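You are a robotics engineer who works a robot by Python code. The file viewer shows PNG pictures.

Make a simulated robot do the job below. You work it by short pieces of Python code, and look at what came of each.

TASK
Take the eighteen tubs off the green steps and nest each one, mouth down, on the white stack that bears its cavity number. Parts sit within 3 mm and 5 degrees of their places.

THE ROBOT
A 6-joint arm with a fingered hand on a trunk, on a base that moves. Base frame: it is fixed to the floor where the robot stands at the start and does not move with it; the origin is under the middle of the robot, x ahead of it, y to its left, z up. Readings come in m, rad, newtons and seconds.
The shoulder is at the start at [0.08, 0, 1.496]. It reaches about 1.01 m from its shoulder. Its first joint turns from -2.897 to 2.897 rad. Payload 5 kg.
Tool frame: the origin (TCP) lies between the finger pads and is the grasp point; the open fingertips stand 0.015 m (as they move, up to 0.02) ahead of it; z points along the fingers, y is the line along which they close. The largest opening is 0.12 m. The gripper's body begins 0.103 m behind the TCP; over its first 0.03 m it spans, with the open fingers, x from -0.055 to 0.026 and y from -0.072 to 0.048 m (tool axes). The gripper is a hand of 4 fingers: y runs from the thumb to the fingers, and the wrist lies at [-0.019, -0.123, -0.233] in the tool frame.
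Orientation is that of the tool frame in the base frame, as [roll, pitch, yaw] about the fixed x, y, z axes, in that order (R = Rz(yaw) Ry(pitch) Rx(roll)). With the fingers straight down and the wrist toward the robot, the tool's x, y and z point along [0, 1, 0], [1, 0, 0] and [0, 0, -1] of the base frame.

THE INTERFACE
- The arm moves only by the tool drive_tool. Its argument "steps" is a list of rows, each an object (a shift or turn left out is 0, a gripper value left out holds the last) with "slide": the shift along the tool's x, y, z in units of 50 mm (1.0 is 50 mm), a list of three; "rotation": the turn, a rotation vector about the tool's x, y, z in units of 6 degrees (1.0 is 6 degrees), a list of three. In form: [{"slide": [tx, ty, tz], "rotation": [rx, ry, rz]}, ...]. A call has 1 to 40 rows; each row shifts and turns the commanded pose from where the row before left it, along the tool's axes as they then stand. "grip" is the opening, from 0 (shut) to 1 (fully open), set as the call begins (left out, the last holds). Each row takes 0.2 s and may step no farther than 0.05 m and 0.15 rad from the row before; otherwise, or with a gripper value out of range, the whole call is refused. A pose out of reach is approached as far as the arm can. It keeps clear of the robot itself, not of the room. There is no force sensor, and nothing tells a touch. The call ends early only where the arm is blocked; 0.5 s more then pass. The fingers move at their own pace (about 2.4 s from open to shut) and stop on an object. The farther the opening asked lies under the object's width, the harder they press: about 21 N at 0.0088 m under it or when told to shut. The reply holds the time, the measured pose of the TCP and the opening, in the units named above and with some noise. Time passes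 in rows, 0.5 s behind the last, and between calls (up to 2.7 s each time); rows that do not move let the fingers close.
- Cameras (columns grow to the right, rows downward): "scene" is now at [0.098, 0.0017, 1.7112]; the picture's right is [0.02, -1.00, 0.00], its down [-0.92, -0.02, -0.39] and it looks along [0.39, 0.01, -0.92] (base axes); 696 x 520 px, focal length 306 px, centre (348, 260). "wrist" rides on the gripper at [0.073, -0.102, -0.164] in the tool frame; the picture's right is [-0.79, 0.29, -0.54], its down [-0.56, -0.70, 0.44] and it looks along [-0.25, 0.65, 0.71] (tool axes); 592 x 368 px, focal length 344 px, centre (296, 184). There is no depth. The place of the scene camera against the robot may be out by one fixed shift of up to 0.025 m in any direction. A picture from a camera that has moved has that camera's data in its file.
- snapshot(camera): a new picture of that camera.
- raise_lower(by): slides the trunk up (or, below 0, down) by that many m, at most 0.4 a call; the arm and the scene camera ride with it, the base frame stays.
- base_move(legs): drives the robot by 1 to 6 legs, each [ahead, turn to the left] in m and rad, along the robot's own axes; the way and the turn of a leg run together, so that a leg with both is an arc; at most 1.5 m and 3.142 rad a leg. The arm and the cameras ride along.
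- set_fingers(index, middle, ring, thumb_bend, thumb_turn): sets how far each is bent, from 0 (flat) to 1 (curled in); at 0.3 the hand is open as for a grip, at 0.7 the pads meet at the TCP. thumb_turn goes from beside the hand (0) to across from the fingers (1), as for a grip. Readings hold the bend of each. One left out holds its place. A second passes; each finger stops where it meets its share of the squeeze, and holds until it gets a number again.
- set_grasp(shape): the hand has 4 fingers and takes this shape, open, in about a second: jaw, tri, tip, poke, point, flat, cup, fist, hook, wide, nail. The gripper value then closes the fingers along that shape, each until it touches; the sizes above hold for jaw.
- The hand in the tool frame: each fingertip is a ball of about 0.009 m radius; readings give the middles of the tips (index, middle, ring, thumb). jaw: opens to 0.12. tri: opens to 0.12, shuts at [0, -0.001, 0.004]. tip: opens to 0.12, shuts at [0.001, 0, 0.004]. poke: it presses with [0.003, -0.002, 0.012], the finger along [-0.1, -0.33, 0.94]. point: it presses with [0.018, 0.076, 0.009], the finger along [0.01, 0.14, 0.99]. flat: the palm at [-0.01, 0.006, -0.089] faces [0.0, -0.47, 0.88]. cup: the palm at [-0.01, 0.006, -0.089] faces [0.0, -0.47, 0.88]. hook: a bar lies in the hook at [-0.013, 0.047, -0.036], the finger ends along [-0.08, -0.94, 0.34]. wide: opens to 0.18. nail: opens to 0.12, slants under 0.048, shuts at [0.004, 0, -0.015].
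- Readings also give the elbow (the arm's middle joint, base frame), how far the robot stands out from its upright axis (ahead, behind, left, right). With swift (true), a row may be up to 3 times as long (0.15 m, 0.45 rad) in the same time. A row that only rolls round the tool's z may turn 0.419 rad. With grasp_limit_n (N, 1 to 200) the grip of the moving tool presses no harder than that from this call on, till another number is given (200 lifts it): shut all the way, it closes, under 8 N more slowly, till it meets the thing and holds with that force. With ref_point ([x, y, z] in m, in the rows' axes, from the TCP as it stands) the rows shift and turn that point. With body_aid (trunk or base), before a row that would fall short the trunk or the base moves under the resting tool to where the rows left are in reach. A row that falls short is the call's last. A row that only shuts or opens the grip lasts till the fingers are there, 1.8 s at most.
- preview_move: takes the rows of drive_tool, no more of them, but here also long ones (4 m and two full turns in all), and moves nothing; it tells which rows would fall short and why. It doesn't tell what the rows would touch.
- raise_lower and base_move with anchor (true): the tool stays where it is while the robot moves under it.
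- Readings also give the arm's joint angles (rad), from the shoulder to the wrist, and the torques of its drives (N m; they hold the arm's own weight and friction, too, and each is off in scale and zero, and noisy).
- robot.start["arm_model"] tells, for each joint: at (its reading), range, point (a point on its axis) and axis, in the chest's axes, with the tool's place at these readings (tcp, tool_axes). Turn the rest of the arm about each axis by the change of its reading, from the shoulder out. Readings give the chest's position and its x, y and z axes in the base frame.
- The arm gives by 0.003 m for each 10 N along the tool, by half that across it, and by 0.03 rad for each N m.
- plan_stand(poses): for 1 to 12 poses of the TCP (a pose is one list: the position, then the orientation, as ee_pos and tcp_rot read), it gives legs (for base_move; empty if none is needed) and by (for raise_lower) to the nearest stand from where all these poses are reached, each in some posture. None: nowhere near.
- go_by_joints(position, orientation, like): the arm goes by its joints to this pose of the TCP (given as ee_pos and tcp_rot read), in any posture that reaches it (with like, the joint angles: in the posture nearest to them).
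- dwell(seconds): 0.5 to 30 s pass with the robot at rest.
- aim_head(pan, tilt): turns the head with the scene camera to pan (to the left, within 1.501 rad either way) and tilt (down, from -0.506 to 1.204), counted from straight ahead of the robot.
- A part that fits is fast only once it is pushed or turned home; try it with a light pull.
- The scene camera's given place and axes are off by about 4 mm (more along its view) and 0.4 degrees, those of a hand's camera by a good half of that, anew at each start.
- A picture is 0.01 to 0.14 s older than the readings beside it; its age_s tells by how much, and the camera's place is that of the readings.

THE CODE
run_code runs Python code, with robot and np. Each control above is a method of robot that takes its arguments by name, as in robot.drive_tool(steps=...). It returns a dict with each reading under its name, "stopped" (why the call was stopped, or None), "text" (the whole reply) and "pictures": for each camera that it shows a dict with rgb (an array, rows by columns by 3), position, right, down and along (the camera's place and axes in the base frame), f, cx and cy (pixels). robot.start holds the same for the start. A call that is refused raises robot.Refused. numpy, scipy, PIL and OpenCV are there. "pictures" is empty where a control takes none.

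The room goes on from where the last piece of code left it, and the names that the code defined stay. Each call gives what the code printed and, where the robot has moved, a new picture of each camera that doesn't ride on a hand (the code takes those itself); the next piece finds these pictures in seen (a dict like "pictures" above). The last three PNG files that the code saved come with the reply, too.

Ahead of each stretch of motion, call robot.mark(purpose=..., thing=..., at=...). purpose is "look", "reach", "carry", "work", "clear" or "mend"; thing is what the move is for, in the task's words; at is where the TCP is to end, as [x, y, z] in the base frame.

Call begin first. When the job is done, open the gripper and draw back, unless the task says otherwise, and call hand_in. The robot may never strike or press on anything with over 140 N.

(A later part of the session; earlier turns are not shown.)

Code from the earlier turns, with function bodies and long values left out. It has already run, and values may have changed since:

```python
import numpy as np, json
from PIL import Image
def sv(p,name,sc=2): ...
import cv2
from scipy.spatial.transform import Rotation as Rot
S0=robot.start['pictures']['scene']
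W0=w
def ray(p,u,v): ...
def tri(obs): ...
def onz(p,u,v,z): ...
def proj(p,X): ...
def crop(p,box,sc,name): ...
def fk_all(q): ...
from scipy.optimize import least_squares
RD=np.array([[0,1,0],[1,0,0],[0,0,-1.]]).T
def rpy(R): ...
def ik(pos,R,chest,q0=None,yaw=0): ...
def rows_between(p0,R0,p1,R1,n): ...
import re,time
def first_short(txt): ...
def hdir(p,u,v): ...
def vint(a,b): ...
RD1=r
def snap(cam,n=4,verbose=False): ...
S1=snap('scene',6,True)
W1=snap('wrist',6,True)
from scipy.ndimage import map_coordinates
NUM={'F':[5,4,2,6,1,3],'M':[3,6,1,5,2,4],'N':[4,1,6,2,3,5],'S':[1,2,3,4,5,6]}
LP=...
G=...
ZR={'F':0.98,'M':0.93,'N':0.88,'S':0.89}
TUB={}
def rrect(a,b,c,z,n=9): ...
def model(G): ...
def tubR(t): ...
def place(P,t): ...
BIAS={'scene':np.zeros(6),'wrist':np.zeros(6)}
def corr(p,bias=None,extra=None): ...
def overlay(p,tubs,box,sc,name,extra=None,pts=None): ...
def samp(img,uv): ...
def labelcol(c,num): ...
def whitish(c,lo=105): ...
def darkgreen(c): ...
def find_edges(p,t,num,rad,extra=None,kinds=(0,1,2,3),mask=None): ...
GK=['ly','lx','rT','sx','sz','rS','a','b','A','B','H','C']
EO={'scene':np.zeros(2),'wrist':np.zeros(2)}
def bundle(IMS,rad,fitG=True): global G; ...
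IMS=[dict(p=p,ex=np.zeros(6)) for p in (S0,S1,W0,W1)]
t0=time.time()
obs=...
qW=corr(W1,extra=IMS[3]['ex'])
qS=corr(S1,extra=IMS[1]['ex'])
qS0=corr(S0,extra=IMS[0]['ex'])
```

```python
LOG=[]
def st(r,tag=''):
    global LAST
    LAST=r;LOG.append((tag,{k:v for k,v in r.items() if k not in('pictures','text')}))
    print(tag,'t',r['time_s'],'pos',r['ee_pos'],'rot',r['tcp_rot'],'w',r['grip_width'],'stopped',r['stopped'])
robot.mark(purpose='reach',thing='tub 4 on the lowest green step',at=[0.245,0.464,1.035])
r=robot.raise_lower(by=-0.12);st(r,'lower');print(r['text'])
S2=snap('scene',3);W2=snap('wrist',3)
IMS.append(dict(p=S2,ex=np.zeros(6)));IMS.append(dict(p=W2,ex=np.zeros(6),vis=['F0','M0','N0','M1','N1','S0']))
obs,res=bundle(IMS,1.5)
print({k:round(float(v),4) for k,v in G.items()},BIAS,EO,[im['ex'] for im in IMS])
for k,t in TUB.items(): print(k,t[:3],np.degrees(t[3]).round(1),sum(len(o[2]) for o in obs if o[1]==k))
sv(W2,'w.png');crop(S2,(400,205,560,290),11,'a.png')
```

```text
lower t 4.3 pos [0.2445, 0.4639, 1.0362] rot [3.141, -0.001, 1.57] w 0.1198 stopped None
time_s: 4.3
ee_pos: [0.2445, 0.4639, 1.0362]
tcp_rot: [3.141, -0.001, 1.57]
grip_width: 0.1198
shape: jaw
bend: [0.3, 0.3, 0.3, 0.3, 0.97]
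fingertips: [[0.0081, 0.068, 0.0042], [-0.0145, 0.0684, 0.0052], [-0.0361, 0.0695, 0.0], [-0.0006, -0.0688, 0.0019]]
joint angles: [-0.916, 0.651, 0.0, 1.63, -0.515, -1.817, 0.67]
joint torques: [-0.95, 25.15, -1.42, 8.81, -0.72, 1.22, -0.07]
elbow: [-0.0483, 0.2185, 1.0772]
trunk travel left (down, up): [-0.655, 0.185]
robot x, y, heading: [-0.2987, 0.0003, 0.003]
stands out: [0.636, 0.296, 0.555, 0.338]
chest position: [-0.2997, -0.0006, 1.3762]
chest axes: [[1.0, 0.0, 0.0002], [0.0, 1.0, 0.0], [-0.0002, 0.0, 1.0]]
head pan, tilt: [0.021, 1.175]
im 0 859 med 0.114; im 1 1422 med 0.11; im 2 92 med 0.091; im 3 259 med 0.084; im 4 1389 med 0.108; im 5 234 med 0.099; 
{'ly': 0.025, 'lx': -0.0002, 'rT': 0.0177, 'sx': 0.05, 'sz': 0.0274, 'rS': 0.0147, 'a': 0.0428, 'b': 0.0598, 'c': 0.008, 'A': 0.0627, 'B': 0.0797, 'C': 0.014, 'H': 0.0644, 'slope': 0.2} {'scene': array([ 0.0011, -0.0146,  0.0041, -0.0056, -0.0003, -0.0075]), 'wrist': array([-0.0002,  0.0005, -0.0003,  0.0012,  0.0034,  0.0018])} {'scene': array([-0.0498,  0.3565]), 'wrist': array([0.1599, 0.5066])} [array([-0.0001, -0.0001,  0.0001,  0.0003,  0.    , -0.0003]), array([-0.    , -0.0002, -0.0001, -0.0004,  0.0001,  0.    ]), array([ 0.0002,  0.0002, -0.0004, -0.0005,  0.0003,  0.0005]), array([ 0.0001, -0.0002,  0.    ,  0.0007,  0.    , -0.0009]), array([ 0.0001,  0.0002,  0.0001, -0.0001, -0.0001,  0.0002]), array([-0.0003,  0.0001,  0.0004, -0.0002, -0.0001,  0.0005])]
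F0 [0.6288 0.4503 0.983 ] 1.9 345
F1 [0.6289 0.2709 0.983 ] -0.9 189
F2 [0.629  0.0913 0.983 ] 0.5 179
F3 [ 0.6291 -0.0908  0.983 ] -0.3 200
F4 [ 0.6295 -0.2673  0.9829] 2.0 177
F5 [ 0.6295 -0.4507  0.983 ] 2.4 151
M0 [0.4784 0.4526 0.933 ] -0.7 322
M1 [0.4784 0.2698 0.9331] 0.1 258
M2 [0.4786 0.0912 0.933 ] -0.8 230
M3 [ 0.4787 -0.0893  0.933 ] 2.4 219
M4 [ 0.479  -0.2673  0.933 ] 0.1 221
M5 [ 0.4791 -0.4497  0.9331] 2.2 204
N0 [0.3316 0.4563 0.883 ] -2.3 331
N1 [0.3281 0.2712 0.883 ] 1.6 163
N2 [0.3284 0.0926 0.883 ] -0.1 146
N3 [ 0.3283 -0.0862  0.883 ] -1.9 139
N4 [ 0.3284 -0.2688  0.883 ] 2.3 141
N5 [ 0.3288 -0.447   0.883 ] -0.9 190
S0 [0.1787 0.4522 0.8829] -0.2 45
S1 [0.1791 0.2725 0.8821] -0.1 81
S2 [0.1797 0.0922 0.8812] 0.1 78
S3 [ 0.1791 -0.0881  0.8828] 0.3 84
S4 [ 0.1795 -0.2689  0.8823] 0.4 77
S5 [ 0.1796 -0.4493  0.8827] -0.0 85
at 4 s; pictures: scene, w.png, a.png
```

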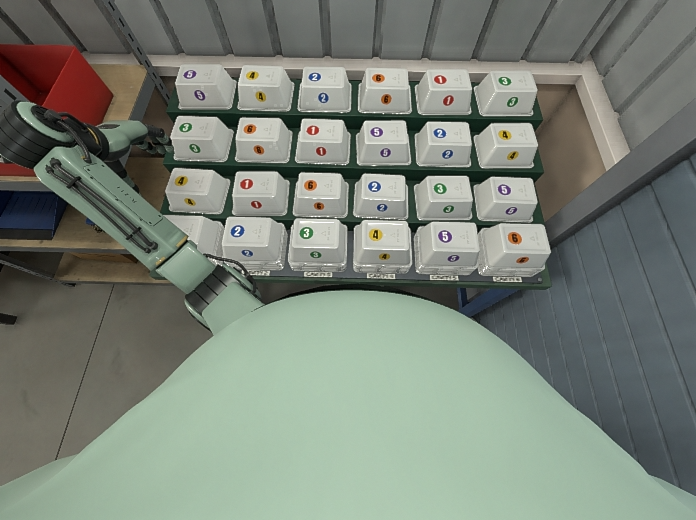

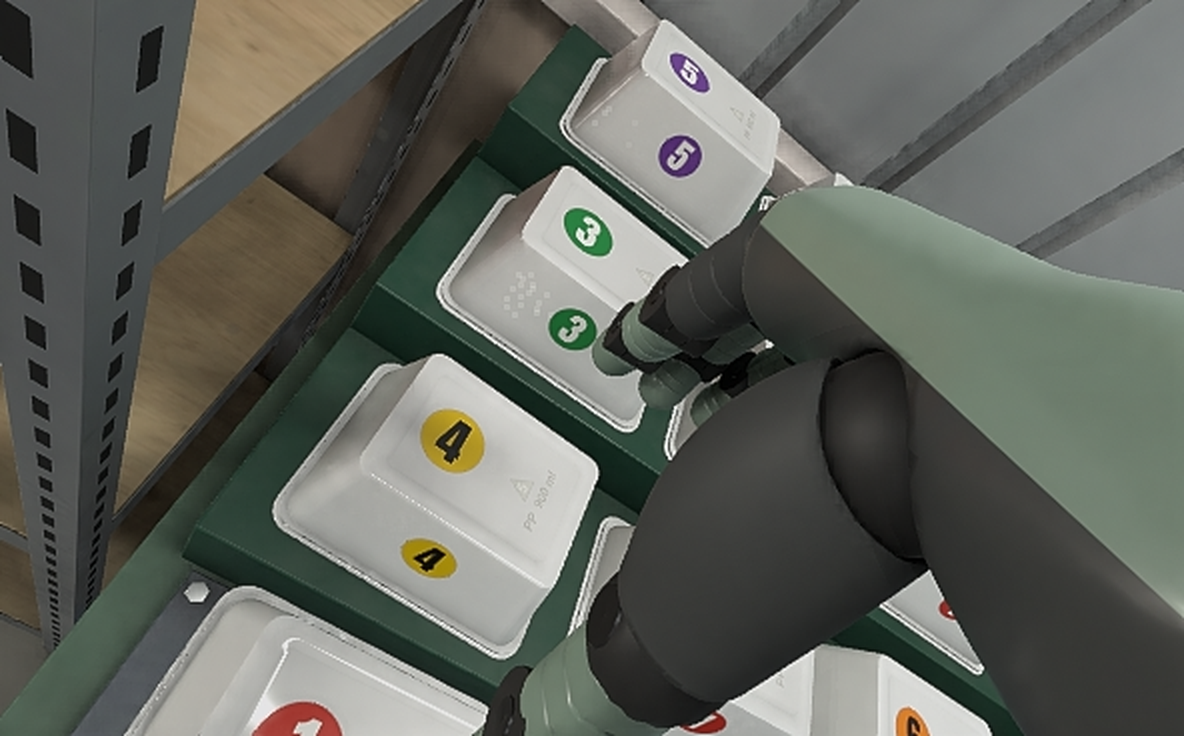

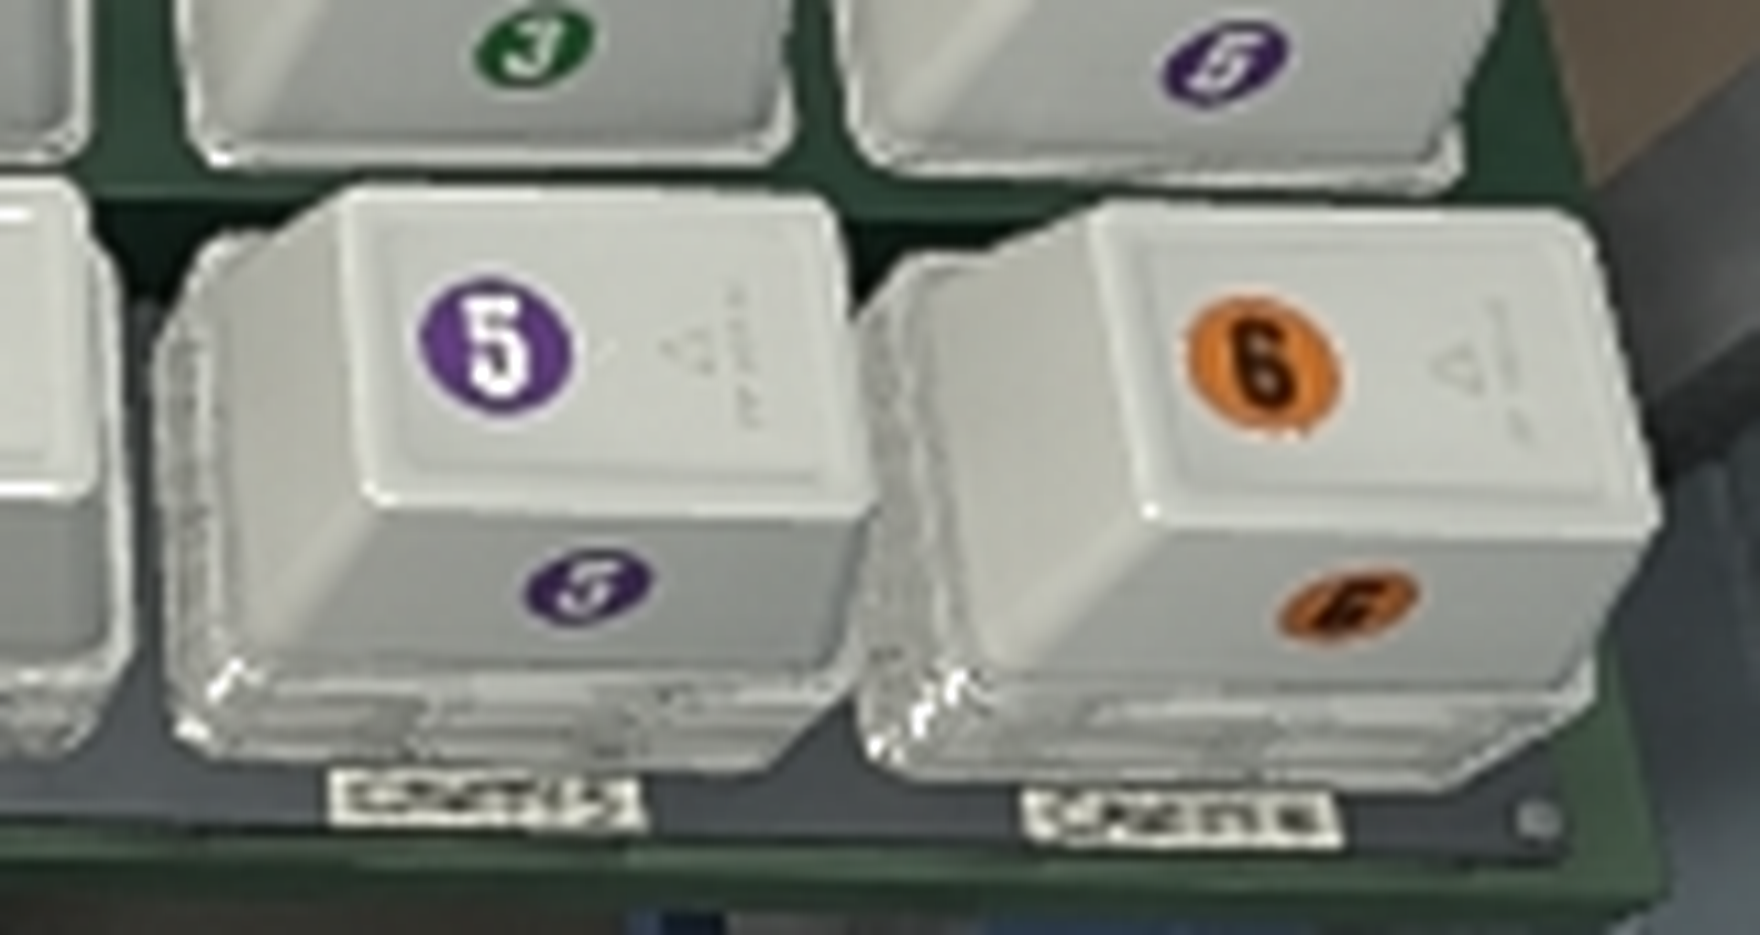

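```python
for i in range(6):
    TUB['S%d'%i][2]=0.8825;TUB['S%d'%i][3]=0.001;TUB['S%d'%i][0]=0.1792
TUB0={k:v.copy() for k,v in TUB.items()}
PRESENT=set(k for k in TUB if k[0]!='S');NST=[0]*6;PITCH=0.011;HH=0.0665;KS=0.235
def stack_top(i,n=None):
    t=TUB0['S%d'%i].copy();t[2]+=PITCH*(NST[i] if n is None else n);return t
def box_sdf(P,c,h):
    q=np.abs(P-c)-h;return np.linalg.norm(np.maximum(q,0),axis=-1)+np.minimum(q.max(-1),0)
def tub_sdf(P,t,stack=False):
    Q=(P-t[:3])@tubR(t);d=np.clip(-Q[:,2],0,HH)
    q=np.abs(Q[:,:2])-np.c_[0.0435+KS*d,0.0605+KS*d]+0.008
    dxy=(np.linalg.norm(np.maximum(q,0),axis=1)+np.minimum(q.max(1),0)-0.008)*0.973
    dz=np.maximum(Q[:,2],-HH-Q[:,2]);s=np.where((dxy>0)&(dz>0),np.hypot(dxy,dz),np.maximum(dxy,dz))
    lo=-0.2 if stack else -HH
    return np.minimum(s,box_sdf(Q,np.array([0,0,(lo-HH+0.005)/2]),np.array([0.063,0.08,(-HH+0.005-lo)/2])))
BOX=[((0.254,0.404),(-0.56,0.565),(0.7,0.8165)),((0.404,0.554),(-0.56,0.565),(0.7,0.8665)),((0.554,0.706),(-0.56,0.565),(0.7,0.9165)),
     ((0.73,0.9),(-1,1),(0.7,0.93)),((0.78,0.9),(-1,1),(0.7,2)),((0.25,0.72),(0.61,1.2),(0,2)),((-1,1),(-1,-0.66),(0,2))]
def world_sdf(P,skip=()):
    s=np.full(len(P),1.0);lo=P.min(0)-0.12;hi=P.max(0)+0.12
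    for k in PRESENT:
        if k not in skip and (TUB[k][:2]>lo[:2]).all() and (TUB[k][:2]<hi[:2]).all(): s=np.minimum(s,tub_sdf(P,TUB[k]))
    for i in range(6):
        t=stack_top(i)
        if (t[:2]>lo[:2]).all() and (t[:2]<hi[:2]).all(): s=np.minimum(s,tub_sdf(P,t,True))
    for b in BOX:
        b=np.array(b);s=np.minimum(s,box_sdf(P,b.mean(1),(b[:,1]-b[:,0])/2))
    return s
OPEN=0.9
HANDP=np.array([[0.008,0.063,0.005],[-0.014,0.063,0.006],[-0.036,0.064,0.001],[0,-0.063,0.003],[0.008,0.071,-0.02],[-0.036,0.072,-0.022],[0.01,0.074,-0.045],[-0.04,0.074,-0.045],[0,-0.067,-0.025],[0,-0.068,-0.05],[0.075,-0.102,-0.164]])
HANDR=np.array([.009]*4+[.010]*2+[.011]*2+[.011,.012,.025])
RIMP=np.r_[rrect(0.063,0.08,0.014,-HH,15)[0],rrect(0.0575,0.0745,0.01,-HH,15)[0]]
def clearance(ps,Rs,held=None,skip=()):
    ps=np.asarray(ps);Rs=np.asarray(Rs)
    if held is None: L,rad=HANDP,HANDR
    else:
        L=np.r_[RIMP@held[:3,:3].T+held[:3,3],HANDP[-1:]];rad=np.r_[np.zeros(len(RIMP)),HANDR[-1]]
    P=np.einsum('nij,kj->nki',Rs,L)+ps[:,None]
    return (world_sdf(P.reshape(-1,3),skip).reshape(len(ps),-1)-rad).min(1)
def bez(a,b,c,n=14):
    t=np.linspace(0,1,n)[:,None];return (1-t)**2*a+2*t*(1-t)*b+t**2*c
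def curve(W,cut):
    # W: waypoints; cut[i]=(back,forward) blend lengths at the inner waypoints
    pts=[W[0][None]]
    for i in range(1,len(W)-1):
        u=W[i-1]-W[i];v=W[i+1]-W[i];lu,lv=np.linalg.norm(u),np.linalg.norm(v)
        pts.append(bez(W[i]+u/lu*min(cut[i-1][0],lu*(0.999 if i==1 else 0.5)),W[i],W[i]+v/lv*min(cut[i-1][1],lv*(0.999 if i==len(W)-2 else 0.5))))
    pts.append(W[-1][None]);P=np.concatenate(pts);s=np.r_[0,np.cumsum(np.linalg.norm(np.diff(P,axis=0),axis=1))]
    ss=np.linspace(0,s[-1],max(8,int(s[-1]/0.004)));return np.stack([np.interp(ss,s,P[:,k]) for k in range(3)],1),ss
def orient(ss,R0,R1,a,b):
    u=np.clip((ss-a)/max(ss[-1]-b-a,1e-3),0,1);u=u*u*(3-2*u);rv=Rot.from_matrix(R0.T@R1).as_rotvec()
    return R0@Rot.from_rotvec(u[:,None]*rv).as_matrix()
def plan(p0,R0,p1,R1,held=None,skip=(),marg=0.012,via=(),free0=False,free1=False):
    p0=np.array(p0,float);p1=np.array(p1,float);Z=np.array([0,0,1.]);c=[]
    for h0 in ([0] if free0 else np.arange(0.03,0.17,0.01)):
        for h1 in ([0] if free1 else np.arange(0.04,0.17,0.01)):
            for s0,s1 in ((0.35,0.45),(0.55,0.6)):
                W=[p0]+([] if free0 else [p0+h0*Z])+[np.array(v,float) for v in via]+([] if free1 else [p1+h1*Z])+[p1]
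                cut=([] if free0 else [(h0*(1-s0),0.07)])+[(0.15,0.15)]*len(via)+([] if free1 else [(0.07,h1*(1-s1))])
                P,ss=curve(W,cut);c.append((ss[-1]+0.15*P[:,2].max(),P,ss,h0*s0,h1*s1))
    c.sort(key=lambda x:x[0])
    zs=np.arange(0,0.25,0.002)
    cv0=clearance(p0+zs[:,None]*Z,[R0]*len(zs),held,skip);cv1=clearance(p1+zs[:,None]*Z,[R1]*len(zs),held,skip)
    for _,P,ss,a,b in c:
        Rs=orient(ss,R0,R1,a,b+0.015*(not free1));req=np.full(len(P),marg)
        n0=np.linalg.norm(P[:,:2]-p0[:2],axis=1)<0.02;n1=np.linalg.norm(P[:,:2]-p1[:2],axis=1)<0.02
        v0=np.interp(P[:,2]-p0[2],zs,cv0);v1=np.interp(P[:,2]-p1[2],zs,cv1)
        req=np.where(n0,np.minimum(req,np.minimum(v0*0.8,v0)-0.0005),req);req=np.where(n1,np.minimum(req,np.minimum(v1*0.92,v1)-0.0005),req)
        if (clearance(P[::6],Rs[::6],held,skip)<req[::6]).any(): continue
        if (clearance(P,Rs,held,skip)>=req).all(): return P,Rs,ss
    raise RuntimeError('no path')
def timed(P,Rs,ss,vmax=0.24,acc=0.55,v0=0.04,v1=0.025,dec=0.25):
    ds=ss[1]-ss[0];T=np.gradient(P,ds,axis=0);kap=np.linalg.norm(np.gradient(T,ds,axis=0),axis=1)+1e-6
    v=np.minimum(vmax,np.maximum(0.08,np.sqrt(acc/kap)))
    w=np.r_[0,(Rot.from_matrix(Rs[:-1]).inv()*Rot.from_matrix(Rs[1:])).magnitude()/ds]+1e-6;v=np.minimum(v,0.65/w)
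    v=np.minimum(v,np.sqrt(v1**2+2*dec*(ss[-1]-ss)));v[0]=v0
    for i in range(1,len(v)): v[i]=min(v[i],np.sqrt(v[i-1]**2+2*acc*ds))
    for i in range(len(v)-2,-1,-1): v[i]=min(v[i],np.sqrt(v[i+1]**2+2*acc*ds))
    t=np.r_[0,np.cumsum(2*ds/(v[1:]+v[:-1]))];n=int(np.ceil(t[-1]/0.2));si=np.interp(np.linspace(0,t[-1],n+1),t,ss)
    from scipy.spatial.transform import Slerp
    return np.stack([np.interp(si,ss,P[:,k]) for k in range(3)],1),Slerp(ss,Rot.from_matrix(Rs))(np.clip(si,ss[0],ss[-1])).as_matrix()
def to_rows(P,Rs):
    return [{'slide':(Rs[i].T@(P[i+1]-P[i])/0.05).tolist(),'rotation':(Rot.from_matrix(Rs[i].T@Rs[i+1]).as_rotvec()/np.radians(6)).tolist()} for i in range(len(P)-1)]
def meas(r=None):
    r=r or LAST;return np.array(r['ee_pos']),Rot.from_euler('xyz',r['tcp_rot']).as_matrix()
def T_of(p,R):
    T=np.eye(4);T[:3,:3]=R;T[:3,3]=p;return T
DEPTH=0.017
def inhand(lean=0.0):
    # tool pose in the tub's frame
    return T_of([0,0.004,-DEPTH],Rot.from_euler('x',lean).as_matrix()@RD)
def tool_at(t,Tt):
    T=T_of(t[:3],tubR(t))@Tt;return T[:3,3],T[:3,:3]
p,R=meas();pg,Rg=tool_at(TUB['N0'],inhand())
t0=time.time();P,Rs,ss=plan(p,R,pg,Rg,free0=True);Pt,Rt=timed(P,Rs,ss);rows1=to_rows(Pt,Rt);print(time.time()-t0);print(Pt,clearance(Pt,Rt))
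ps,Rp=tool_at(stack_top(3,1),inhand())
P,Rs,ss=plan(pg,Rg,ps,Rp,held=np.linalg.inv(inhand()),skip=('N0',));Pt2,Rt2=timed(P,Rs,ss);rows2=to_rows(Pt2,Rt2);print(time.time()-t0);print(np.c_[Pt2,clearance(Pt2,Rt2,np.linalg.inv(inhand()),('N0',))])
print(len(rows1),len(rows2),robot.preview_move(steps=(rows1+rows2)[:40])['text'])
```

```text
0.030391216278076172
[[0.2445 0.4639 1.0362]
 [0.2551 0.4635 1.0216]
 [0.2776 0.4625 0.9906]
 [0.3039 0.4614 0.9535]
 [0.3225 0.4606 0.921 ]
 [0.3312 0.4603 0.8944]
 [0.3317 0.4603 0.8756]
 [0.3317 0.4603 0.866 ]] [ 0.104   0.0953  0.0774  0.0555  0.0245  0.0102  0.0009 -0.    ]
2.411165237426758
[[ 0.3317  0.4603  0.866   0.    ]
 [ 0.3317  0.4603  0.8842  0.0071]
 [ 0.3315  0.4596  0.9162  0.0073]
 [ 0.3275  0.4452  0.9365  0.0234]
 [ 0.3172  0.4083  0.9474  0.0149]
 [ 0.3046  0.3635  0.9497  0.0172]
 [ 0.2921  0.3186  0.9514  0.0188]
 [ 0.2795  0.2738  0.953   0.0205]
 [ 0.2669  0.2289  0.9547  0.0222]
 [ 0.2543  0.1841  0.9564  0.0239]
 [ 0.2418  0.1392  0.9581  0.0256]
 [ 0.2292  0.0943  0.9598  0.0273]
 [ 0.2166  0.0495  0.9615  0.0294]
 [ 0.2041  0.0046  0.9632  0.0312]
 [ 0.1915 -0.0402  0.9635  0.0315]
 [ 0.1824 -0.0725  0.9536  0.0218]
 [ 0.1793 -0.0839  0.9331  0.0135]
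 [ 0.1792 -0.0841  0.9051  0.0075]
 [ 0.1792 -0.0841  0.8862  0.0031]
 [ 0.1792 -0.0841  0.8765  0.0006]]
7 19 every row is in reach
fingertips at the last pose, as now bent (base frame): [[0.247, -0.076, 0.872], [0.248, -0.098, 0.871], [0.248, -0.12, 0.876], [0.11, -0.084, 0.874]]
at 4 s; pictures: scene
```

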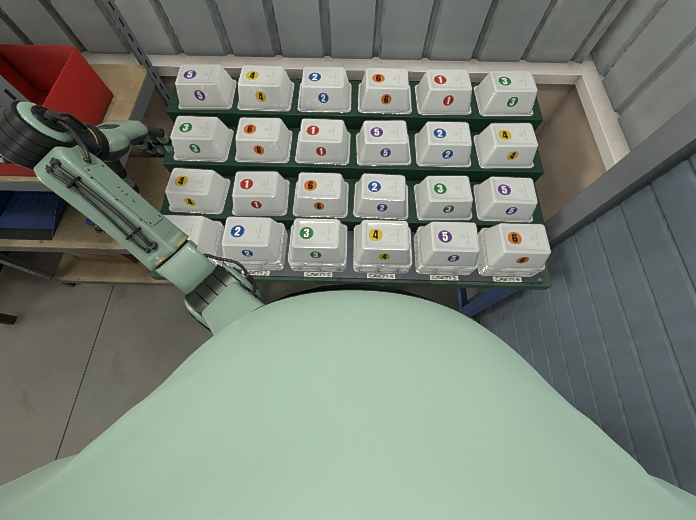

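```python
DEPTH=0.015;OPEN=0.885
HANDP[:4,1]=[0.0615,0.062,0.063,-0.062]
p,R=meas();pg,Rg=tool_at(TUB['N0'],inhand());pg=pg+np.array([-0.0012,0,0])
P,Rs,ss=plan(p,R,pg,Rg,free0=True);Pt,Rt=timed(P,Rs,ss);print(clearance(Pt,Rt))
robot.mark(purpose='reach',thing='tub 4 on the lowest green step',at=pg.tolist())
r=robot.drive_tool(steps=to_rows(Pt,Rt),grip=OPEN,grasp_limit_n=8);st(r,'reach N0')
def err(p,R,r=None):
    pm,Rm=meas(r);e=((pm-p)*1000).round(1),np.degrees(Rot.from_matrix(Rm@R.T).as_rotvec()).round(2);print('  err mm',e[0],'deg',e[1]);return e
err(pg,Rg);print(r['fingertips'],list(r['pictures']))
Wg=snap('wrist',2);Sg=snap('scene',2)
overlay(Wg,[TUB['N0'],TUB['M0'],TUB['F0']],(0,0,592,368),3,'w.png')
```

```text
[0.104  0.0954 0.0777 0.0565 0.0253 0.0088 0.0041 0.0027]
reach N0 t 6.1 pos [0.3294, 0.4607, 0.8669] rot [3.141, 0.0, 1.536] w 0.1062 stopped None
  err mm [-1.1  0.4 -1.1] deg [-0.   -0.03  0.35]
[[0.0074, 0.0623, 0.0047], [-0.0142, 0.0621, 0.0056], [-0.0365, 0.0628, 0.0001], [0.0004, -0.0632, 0.0048]] []
at 6 s; pictures: scene, w.png
```

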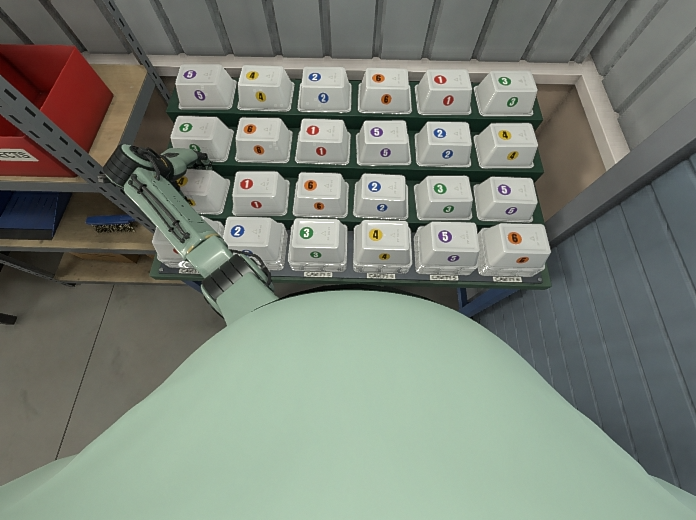

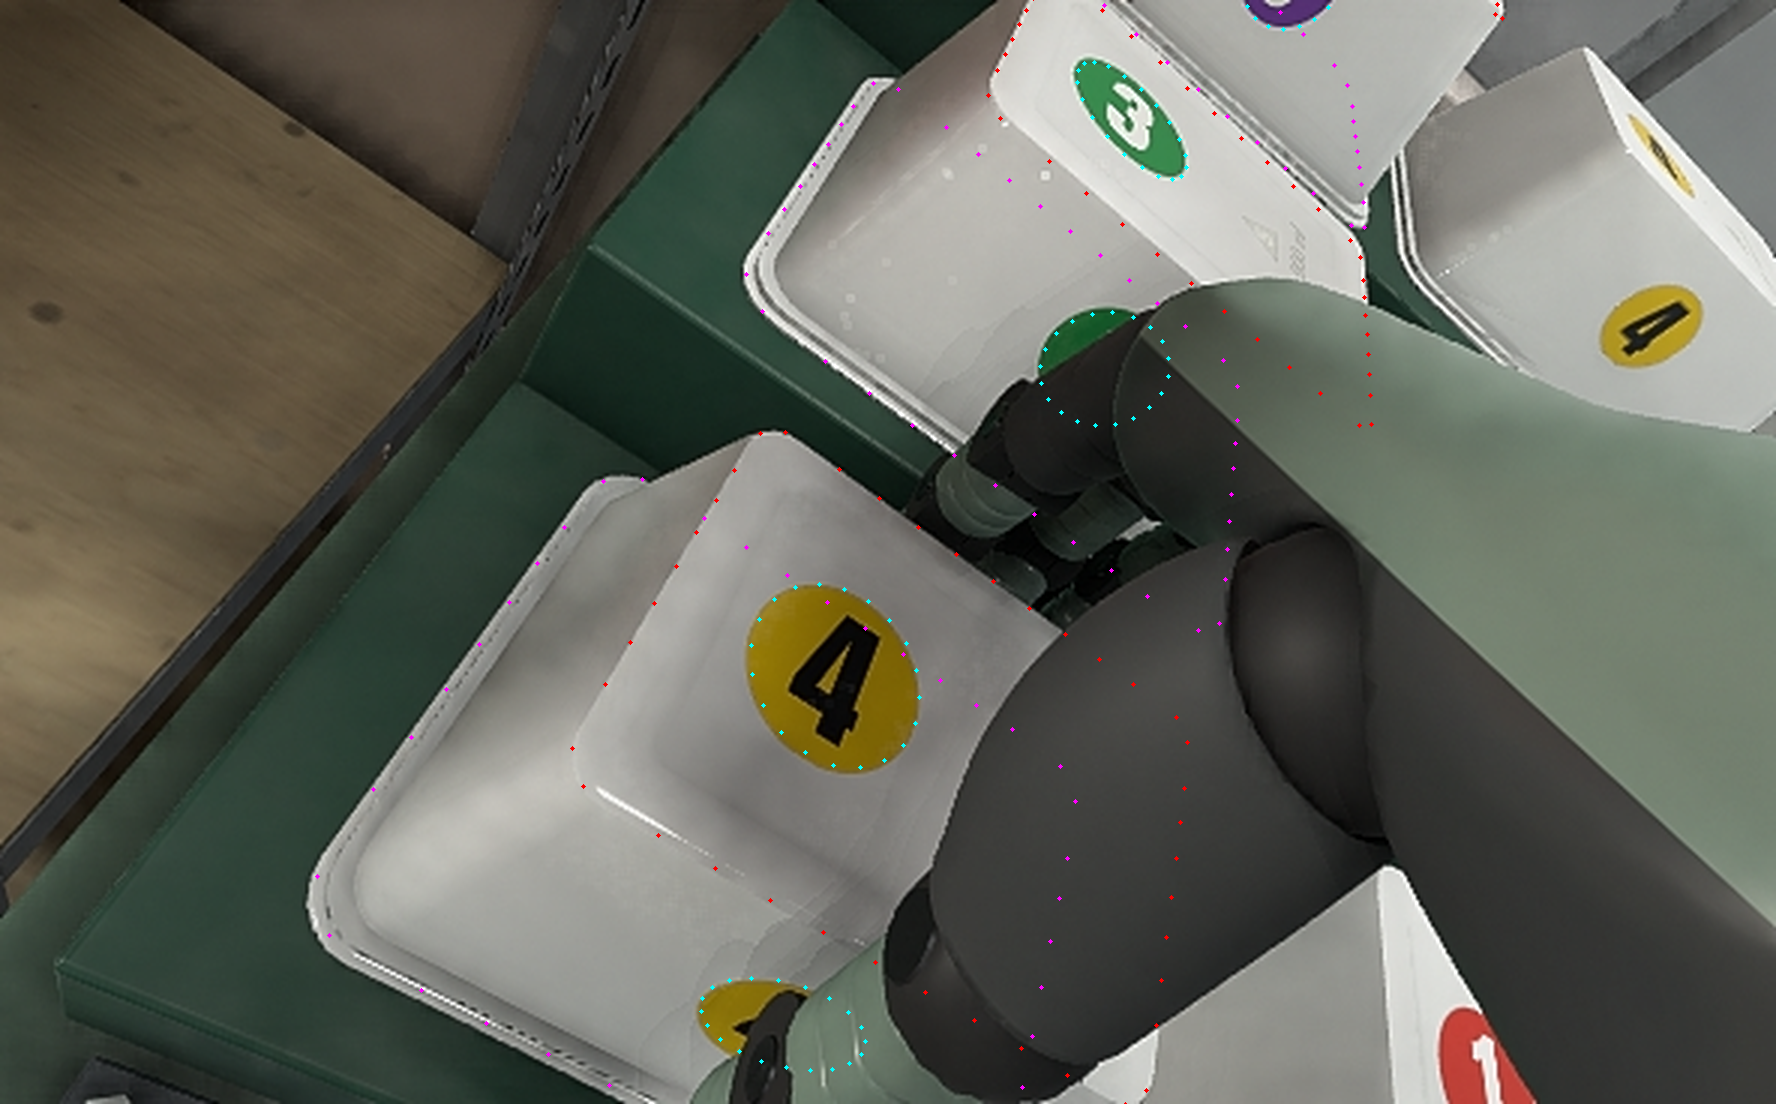

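```python
def whitish(c,lo=75): return c.min()>lo and (c.max()-c.min())<0.15*c.max()
def labelcol(c,num):
    r,g,b=c
    return {1:r>1.7*g and r>1.7*b and r>50,2:b>1.35*r and b>1.15*g and b>40,3:g>1.35*r and g>1.15*b and g>40,4:r>1.6*b and g>1.4*b and r>65,
            5:b>1.25*g and r>1.05*g and b>35,6:r>1.6*b and r>1.2*g and r>65}[num]
IMS.append(dict(p=Wg,ex=np.zeros(6),vis=['F0','F1','M0','N0','N1']))
obs,res=bundle(IMS,1.7);obs,res=bundle(IMS,1.5)
print({k:round(float(v),4) for k,v in G.items()},BIAS,EO,IMS[-1]['ex'])
for k in ('N0','N1','N5','M0','F0','S0','S3'): print(k,TUB[k][:3],np.degrees(TUB[k][3]).round(1))
def fit_tub(p,t0,num,rads=(6,3,2),kinds=(0,1,2,3),sig=(0.01,0.01,0.01,0.1,0.1,0.1),anybg=False):
    t=np.r_[t0,0,0][:6].astype(float) if len(t0)==4 else np.array(t0,float);ti=t.copy();q=corr(p);P,N,K=model(G);n_=0;med=9
    for rad in rads:
        e=find_edges(p,t,num,rad,kinds=kinds)
        if len(e)<6: return t,0,9
        j=np.array([x[0] for x in e]);uv=np.array([x[1] for x in e]);n=np.array([x[2] for x in e])
        def f(x,raw=False):
            d=((proj(q,place(P[j],x))-uv)*n).sum(1)+EO[p['cam']][(K[j]>=2).astype(int)]
            if raw: return d
            d=d/0.35;return np.r_[np.sign(d)*np.sqrt(4*(np.sqrt(1+d*d/2)-1)),(x-ti)/np.array(sig)]
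        t=least_squares(f,t,x_scale=[1,1,1,10,10,10]).x;n_=np.bincount(K[j],minlength=4);med=np.median(np.abs(f(t,True)))
    return t,n_,med
def show(t): return '%s yaw/roll/pitch %s'%(t[:3].round(4),np.degrees(t[3:]).round(1))
t,n,m=fit_tub(Wg,TUB['N0'],4);print('before',show(t),n,m)
ZERO={'slide':[0,0,0],'rotation':[0,0,0]}
robot.mark(purpose='carry',thing='tub 4',at=tool_at(stack_top(3,1),inhand())[0].tolist())
r=robot.drive_tool(steps=[ZERO],grip=0.0,grasp_limit_n=8);st(r,'close');print(r['text']);err(pg,Rg)
Wc=snap('wrist',2);t,n,m=fit_tub(Wc,TUB['N0'],4);print('after',show(t),n,m)
overlay(Wc,[t],(0,0,592,368),3,'w.png')
```

```text
im 0 880 med 0.119; im 1 1460 med 0.114; im 2 92 med 0.087; im 3 259 med 0.099; im 4 1413 med 0.108; im 5 238 med 0.097; im 6 140 med 0.177; 
im 0 876 med 0.117; im 1 1461 med 0.114; im 2 92 med 0.085; im 3 258 med 0.102; im 4 1413 med 0.108; im 5 237 med 0.1; im 6 140 med 0.186; 
{'ly': 0.025, 'lx': -0.0, 'rT': 0.0179, 'sx': 0.0496, 'sz': 0.0274, 'rS': 0.015, 'a': 0.0429, 'b': 0.0597, 'c': 0.008, 'A': 0.0625, 'B': 0.0795, 'C': 0.014, 'H': 0.0639, 'slope': 0.2} {'scene': array([-0.0001, -0.015 ,  0.0046, -0.0056, -0.0005, -0.0079]), 'wrist': array([-0.0008, -0.0002, -0.0004,  0.0005,  0.0042,  0.0022])} {'scene': array([-0.1375,  0.3967]), 'wrist': array([-0.0089,  0.5752])} [ 0.0004 -0.0002  0.001  -0.0005  0.0008  0.0017]
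N0 [0.3311 0.4571 0.8837] -2.3
N1 [0.3276 0.2723 0.8837] 1.7
N5 [ 0.3288 -0.4449  0.8836] -0.8
M0 [0.4777 0.4534 0.9337] -0.7
F0 [0.6279 0.451  0.9836] 1.8
S0 [0.1785 0.453  0.8833] -0.2
S3 [ 0.1789 -0.0866  0.8838] 0.4
before [0.3303 0.4576 0.8839] yaw/roll/pitch [-2.1  0.   0. ] [20  9  5 15] 0.15632861825110222
close t 7.2 pos [0.3298, 0.4606, 0.8672] rot [-3.141, 0.0, 1.536] w 0.0935 stopped None
time_s: 7.2
ee_pos: [0.3298, 0.4606, 0.8672]
tcp_rot: [-3.141, 0.0, 1.536]
grip_width: 0.0935
shape: jaw
bend: [0.41, 0.4, 0.42, 0.37, 0.98]
fingertips: [[0.0089, 0.0537, 0.0053], [-0.0149, 0.0543, 0.0053], [-0.036, 0.0518, -0.0003], [0.0, -0.0587, 0.0041]]
joint angles: [-0.808, 0.642, 0.0, 1.119, -0.482, -1.326, 0.857]
joint torques: [0.08, 26.88, -1.3, 11.35, -0.88, 0.91, 0.09]
elbow: [-0.0279, 0.1972, 1.0727]
joints allow a turn about the tool's z of: [0.698, -1.745]
trunk travel left (down, up): [-0.655, 0.185]
robot x, y, heading: [-0.2987, 0.0003, 0.003]
stands out: [0.717, 0.296, 0.556, 0.338]
chest position: [-0.2995, -0.0004, 1.3761]
chest axes: [[1.0, -0.0001, -0.0001], [0.0001, 1.0, -0.0002], [0.0001, 0.0002, 1.0]]
head pan, tilt: [0.021, 1.175]
  err mm [-0.7  0.3 -0.8] deg [0.   0.03 0.35]
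after [0.3255 0.4572 0.8833] yaw/roll/pitch [-2.8  0.2  0.1] [20  6  5 14] 0.21372649009411604
at 7 s; pictures: scene, w.png
```

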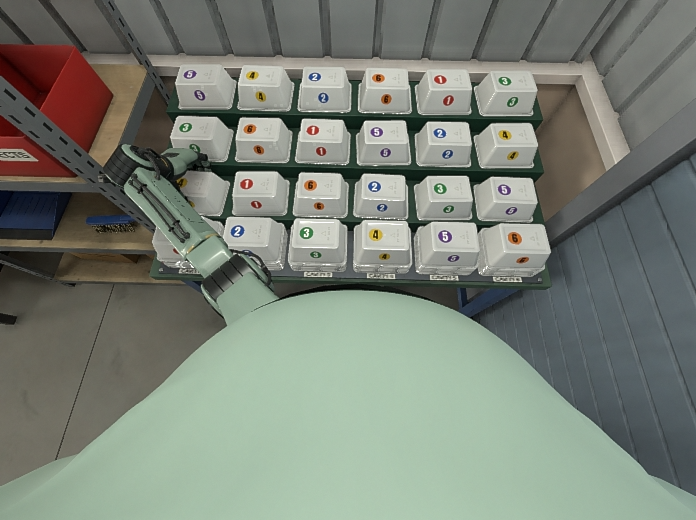

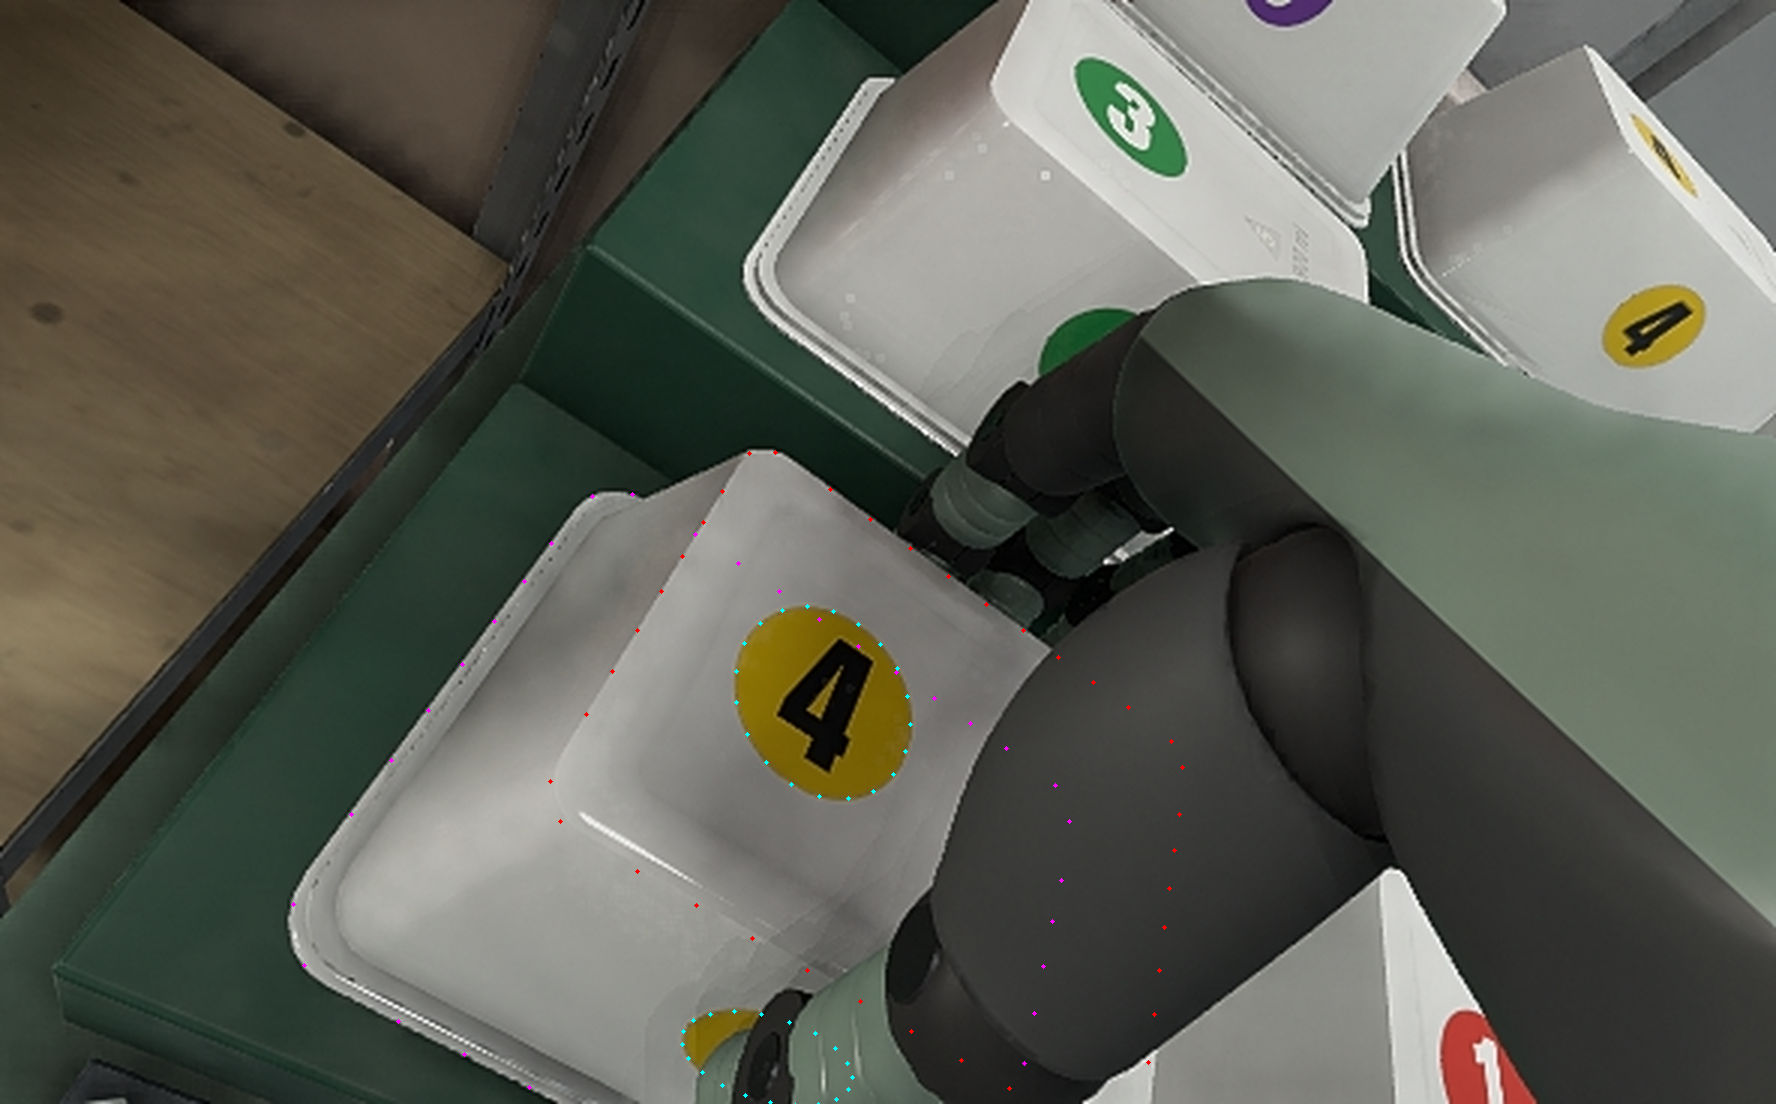

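```python
def camT(p):
    C=np.c_[p['right'],p['down'],p['along']];U,_,Vt=np.linalg.svd(C);return T_of(p['position'],U@Vt)
CT=[]
def addct(r,wp): CT.append(np.linalg.inv(T_of(*meas(r)))@camT(wp))
addct(robot.start,W0);addct(RD1,W1);addct(LOG[0][1],W2);addct(LOG[1][1],Wg);addct(LOG[2][1],Wc)
def cam_in_tool(): return T_of(np.mean([c[:3,3] for c in CT],0),Rot.from_matrix([c[:3,:3] for c in CT]).mean().as_matrix())
print(np.array([c[:3,3] for c in CT]))
def toolT(wp): return camT(wp)@np.linalg.inv(cam_in_tool())
def held_from(wp,t): return np.linalg.inv(toolT(wp))@T_of(t[:3],tubR(t))
for i in range(6):
    s_=TUB['S%d'%i];TUB0['S%d'%i]=np.array([0.1789,0.4537-0.1801*i,0.8836,0.001]);print(s_[:3]-TUB0['S%d'%i][:3])
HELD=held_from(Wc,t);print(HELD)
PRESENT.discard('N0')
T=toolT(Wc);p,R=T[:3,3],T[:3,:3]
tg=stack_top(3,1);ps,Rp=tool_at(tg,np.linalg.inv(HELD));ph=ps+[0,0,0.05]
P,Rs,ss=plan(p,R,ph,Rp,held=HELD);Pt,Rt=timed(P,Rs,ss);rows=to_rows(Pt,Rt);print(np.c_[Pt,clearance(Pt,Rt,HELD)])
pv=robot.preview_move(steps=rows)['text'];print(pv)
```

```text
[[ 0.0727 -0.1025 -0.1636]
 [ 0.0736 -0.1021 -0.1641]
 [ 0.0734 -0.1024 -0.1636]
 [ 0.0734 -0.1018 -0.1638]
 [ 0.0735 -0.1017 -0.1639]]
[-0.0004 -0.0007 -0.0003]
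[ 0.     -0.0001 -0.0006]
[ 0.0006 -0.0001 -0.0015]
[0.     0.     0.0002]
[ 0.0006 -0.0004 -0.0004]
[ 0.0006 -0.0003  0.0003]
[[-0.0125  0.9999 -0.0036 -0.0036]
 [ 0.9999  0.0126  0.0012 -0.0044]
 [ 0.0013 -0.0036 -1.     -0.016 ]
 [ 0.      0.      0.      1.    ]]
[[ 0.3301  0.4607  0.8673 -0.0001]
 [ 0.3301  0.4607  0.8852  0.0129]
 [ 0.3299  0.4601  0.9169  0.013 ]
 [ 0.3262  0.4464  0.9372  0.0263]
 [ 0.3165  0.4106  0.9485  0.014 ]
 [ 0.3045  0.3662  0.951   0.0165]
 [ 0.2925  0.3217  0.9528  0.0182]
 [ 0.2805  0.2773  0.9545  0.0201]
 [ 0.2685  0.2328  0.9562  0.0219]
 [ 0.2565  0.1883  0.958   0.0237]
 [ 0.2445  0.1438  0.9597  0.0255]
 [ 0.2325  0.0994  0.9615  0.0273]
 [ 0.2205  0.0549  0.9632  0.0291]
 [ 0.2085  0.0104  0.965   0.0308]
 [ 0.1972 -0.0316  0.9663  0.0322]
 [ 0.1882 -0.0649  0.9641  0.03  ]
 [ 0.1835 -0.0822  0.9551  0.0246]
 [ 0.1833 -0.083   0.9381  0.0142]
 [ 0.1833 -0.083   0.9286  0.0124]]
every row is in reach
fingertips at the last pose, as now bent (base frame): [[0.234, -0.074, 0.923], [0.236, -0.097, 0.923], [0.234, -0.118, 0.928], [0.122, -0.083, 0.924]]
at 7 s; pictures: scene
```

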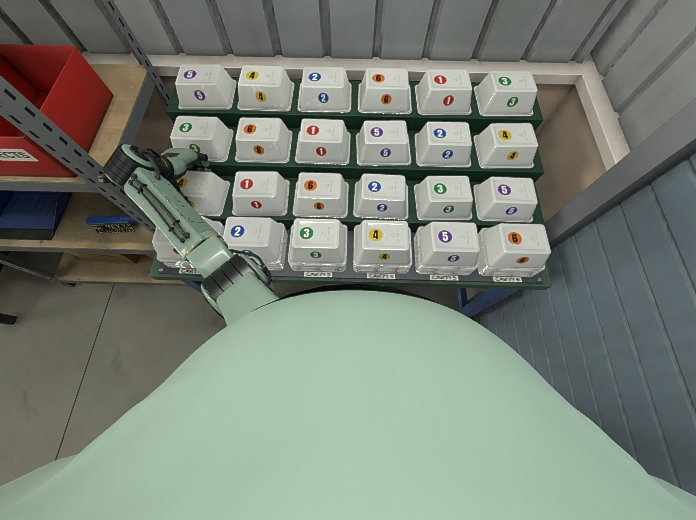

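```python
CMD=(pg.copy(),Rg.copy())
P,Rs,ss=plan(CMD[0],CMD[1],ph,Rp,held=HELD);Pt,Rt=timed(P,Rs,ss);rows=to_rows(Pt,Rt)
robot.mark(purpose='carry',thing='tub 4 to the stack of cavity 4',at=ps.tolist())
r=robot.drive_tool(steps=rows);st(r,'carry N0');CMD=(ph.copy(),Rp.copy());err(*CMD);print(r['fingertips'],r['joint angles'],r['chest position'])
Wh=snap('wrist',2);Sh=snap('scene',2);addct(r,Wh)
def tub_of(T):
    e=Rot.from_matrix(T[:3,:3]).as_euler('xyz');return np.r_[T[:3,3],e[2],e[0],e[1]]
tp=tub_of(toolT(Wh)@HELD);t,n,m=fit_tub(Wh,tp,4);print('pred',show(tp));print('fit',show(t),n,m);print('target',tg)
overlay(Wh,[t,TUB0['S3'],TUB0['S2'],TUB['N2'],TUB['N3']],(0,0,592,368),3,'w.png');crop(Sh,(280,150,480,300),7,'a.png')
```

```text
carry N0 t 11.1 pos [0.1837, -0.0836, 0.9269] rot [-3.139, 0.003, 1.58] w 0.0879 stopped None
  err mm [ 0.4 -0.6 -1.7] deg [ 0.03  0.22 -0.25]
[[0.0076, 0.0508, 0.0047], [-0.0144, 0.0522, 0.0048], [-0.0359, 0.05, 0.0008], [-0.0004, -0.0564, 0.0043]] [0.353, -0.058, 0.0, 2.34, 0.213, -1.665, -0.276] [-0.2995, -0.0007, 1.3761]
pred [ 0.1787 -0.087   0.944 ] yaw/roll/pitch [-0.2  0.   0. ]
fit [ 0.1834 -0.089   0.9385] yaw/roll/pitch [0.8 2.1 0. ] [18  6  1  2] 0.4713727211765981
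target [ 0.1789 -0.0866  0.8946  0.001 ]
at 11 s; pictures: scene, w.png, a.png
```

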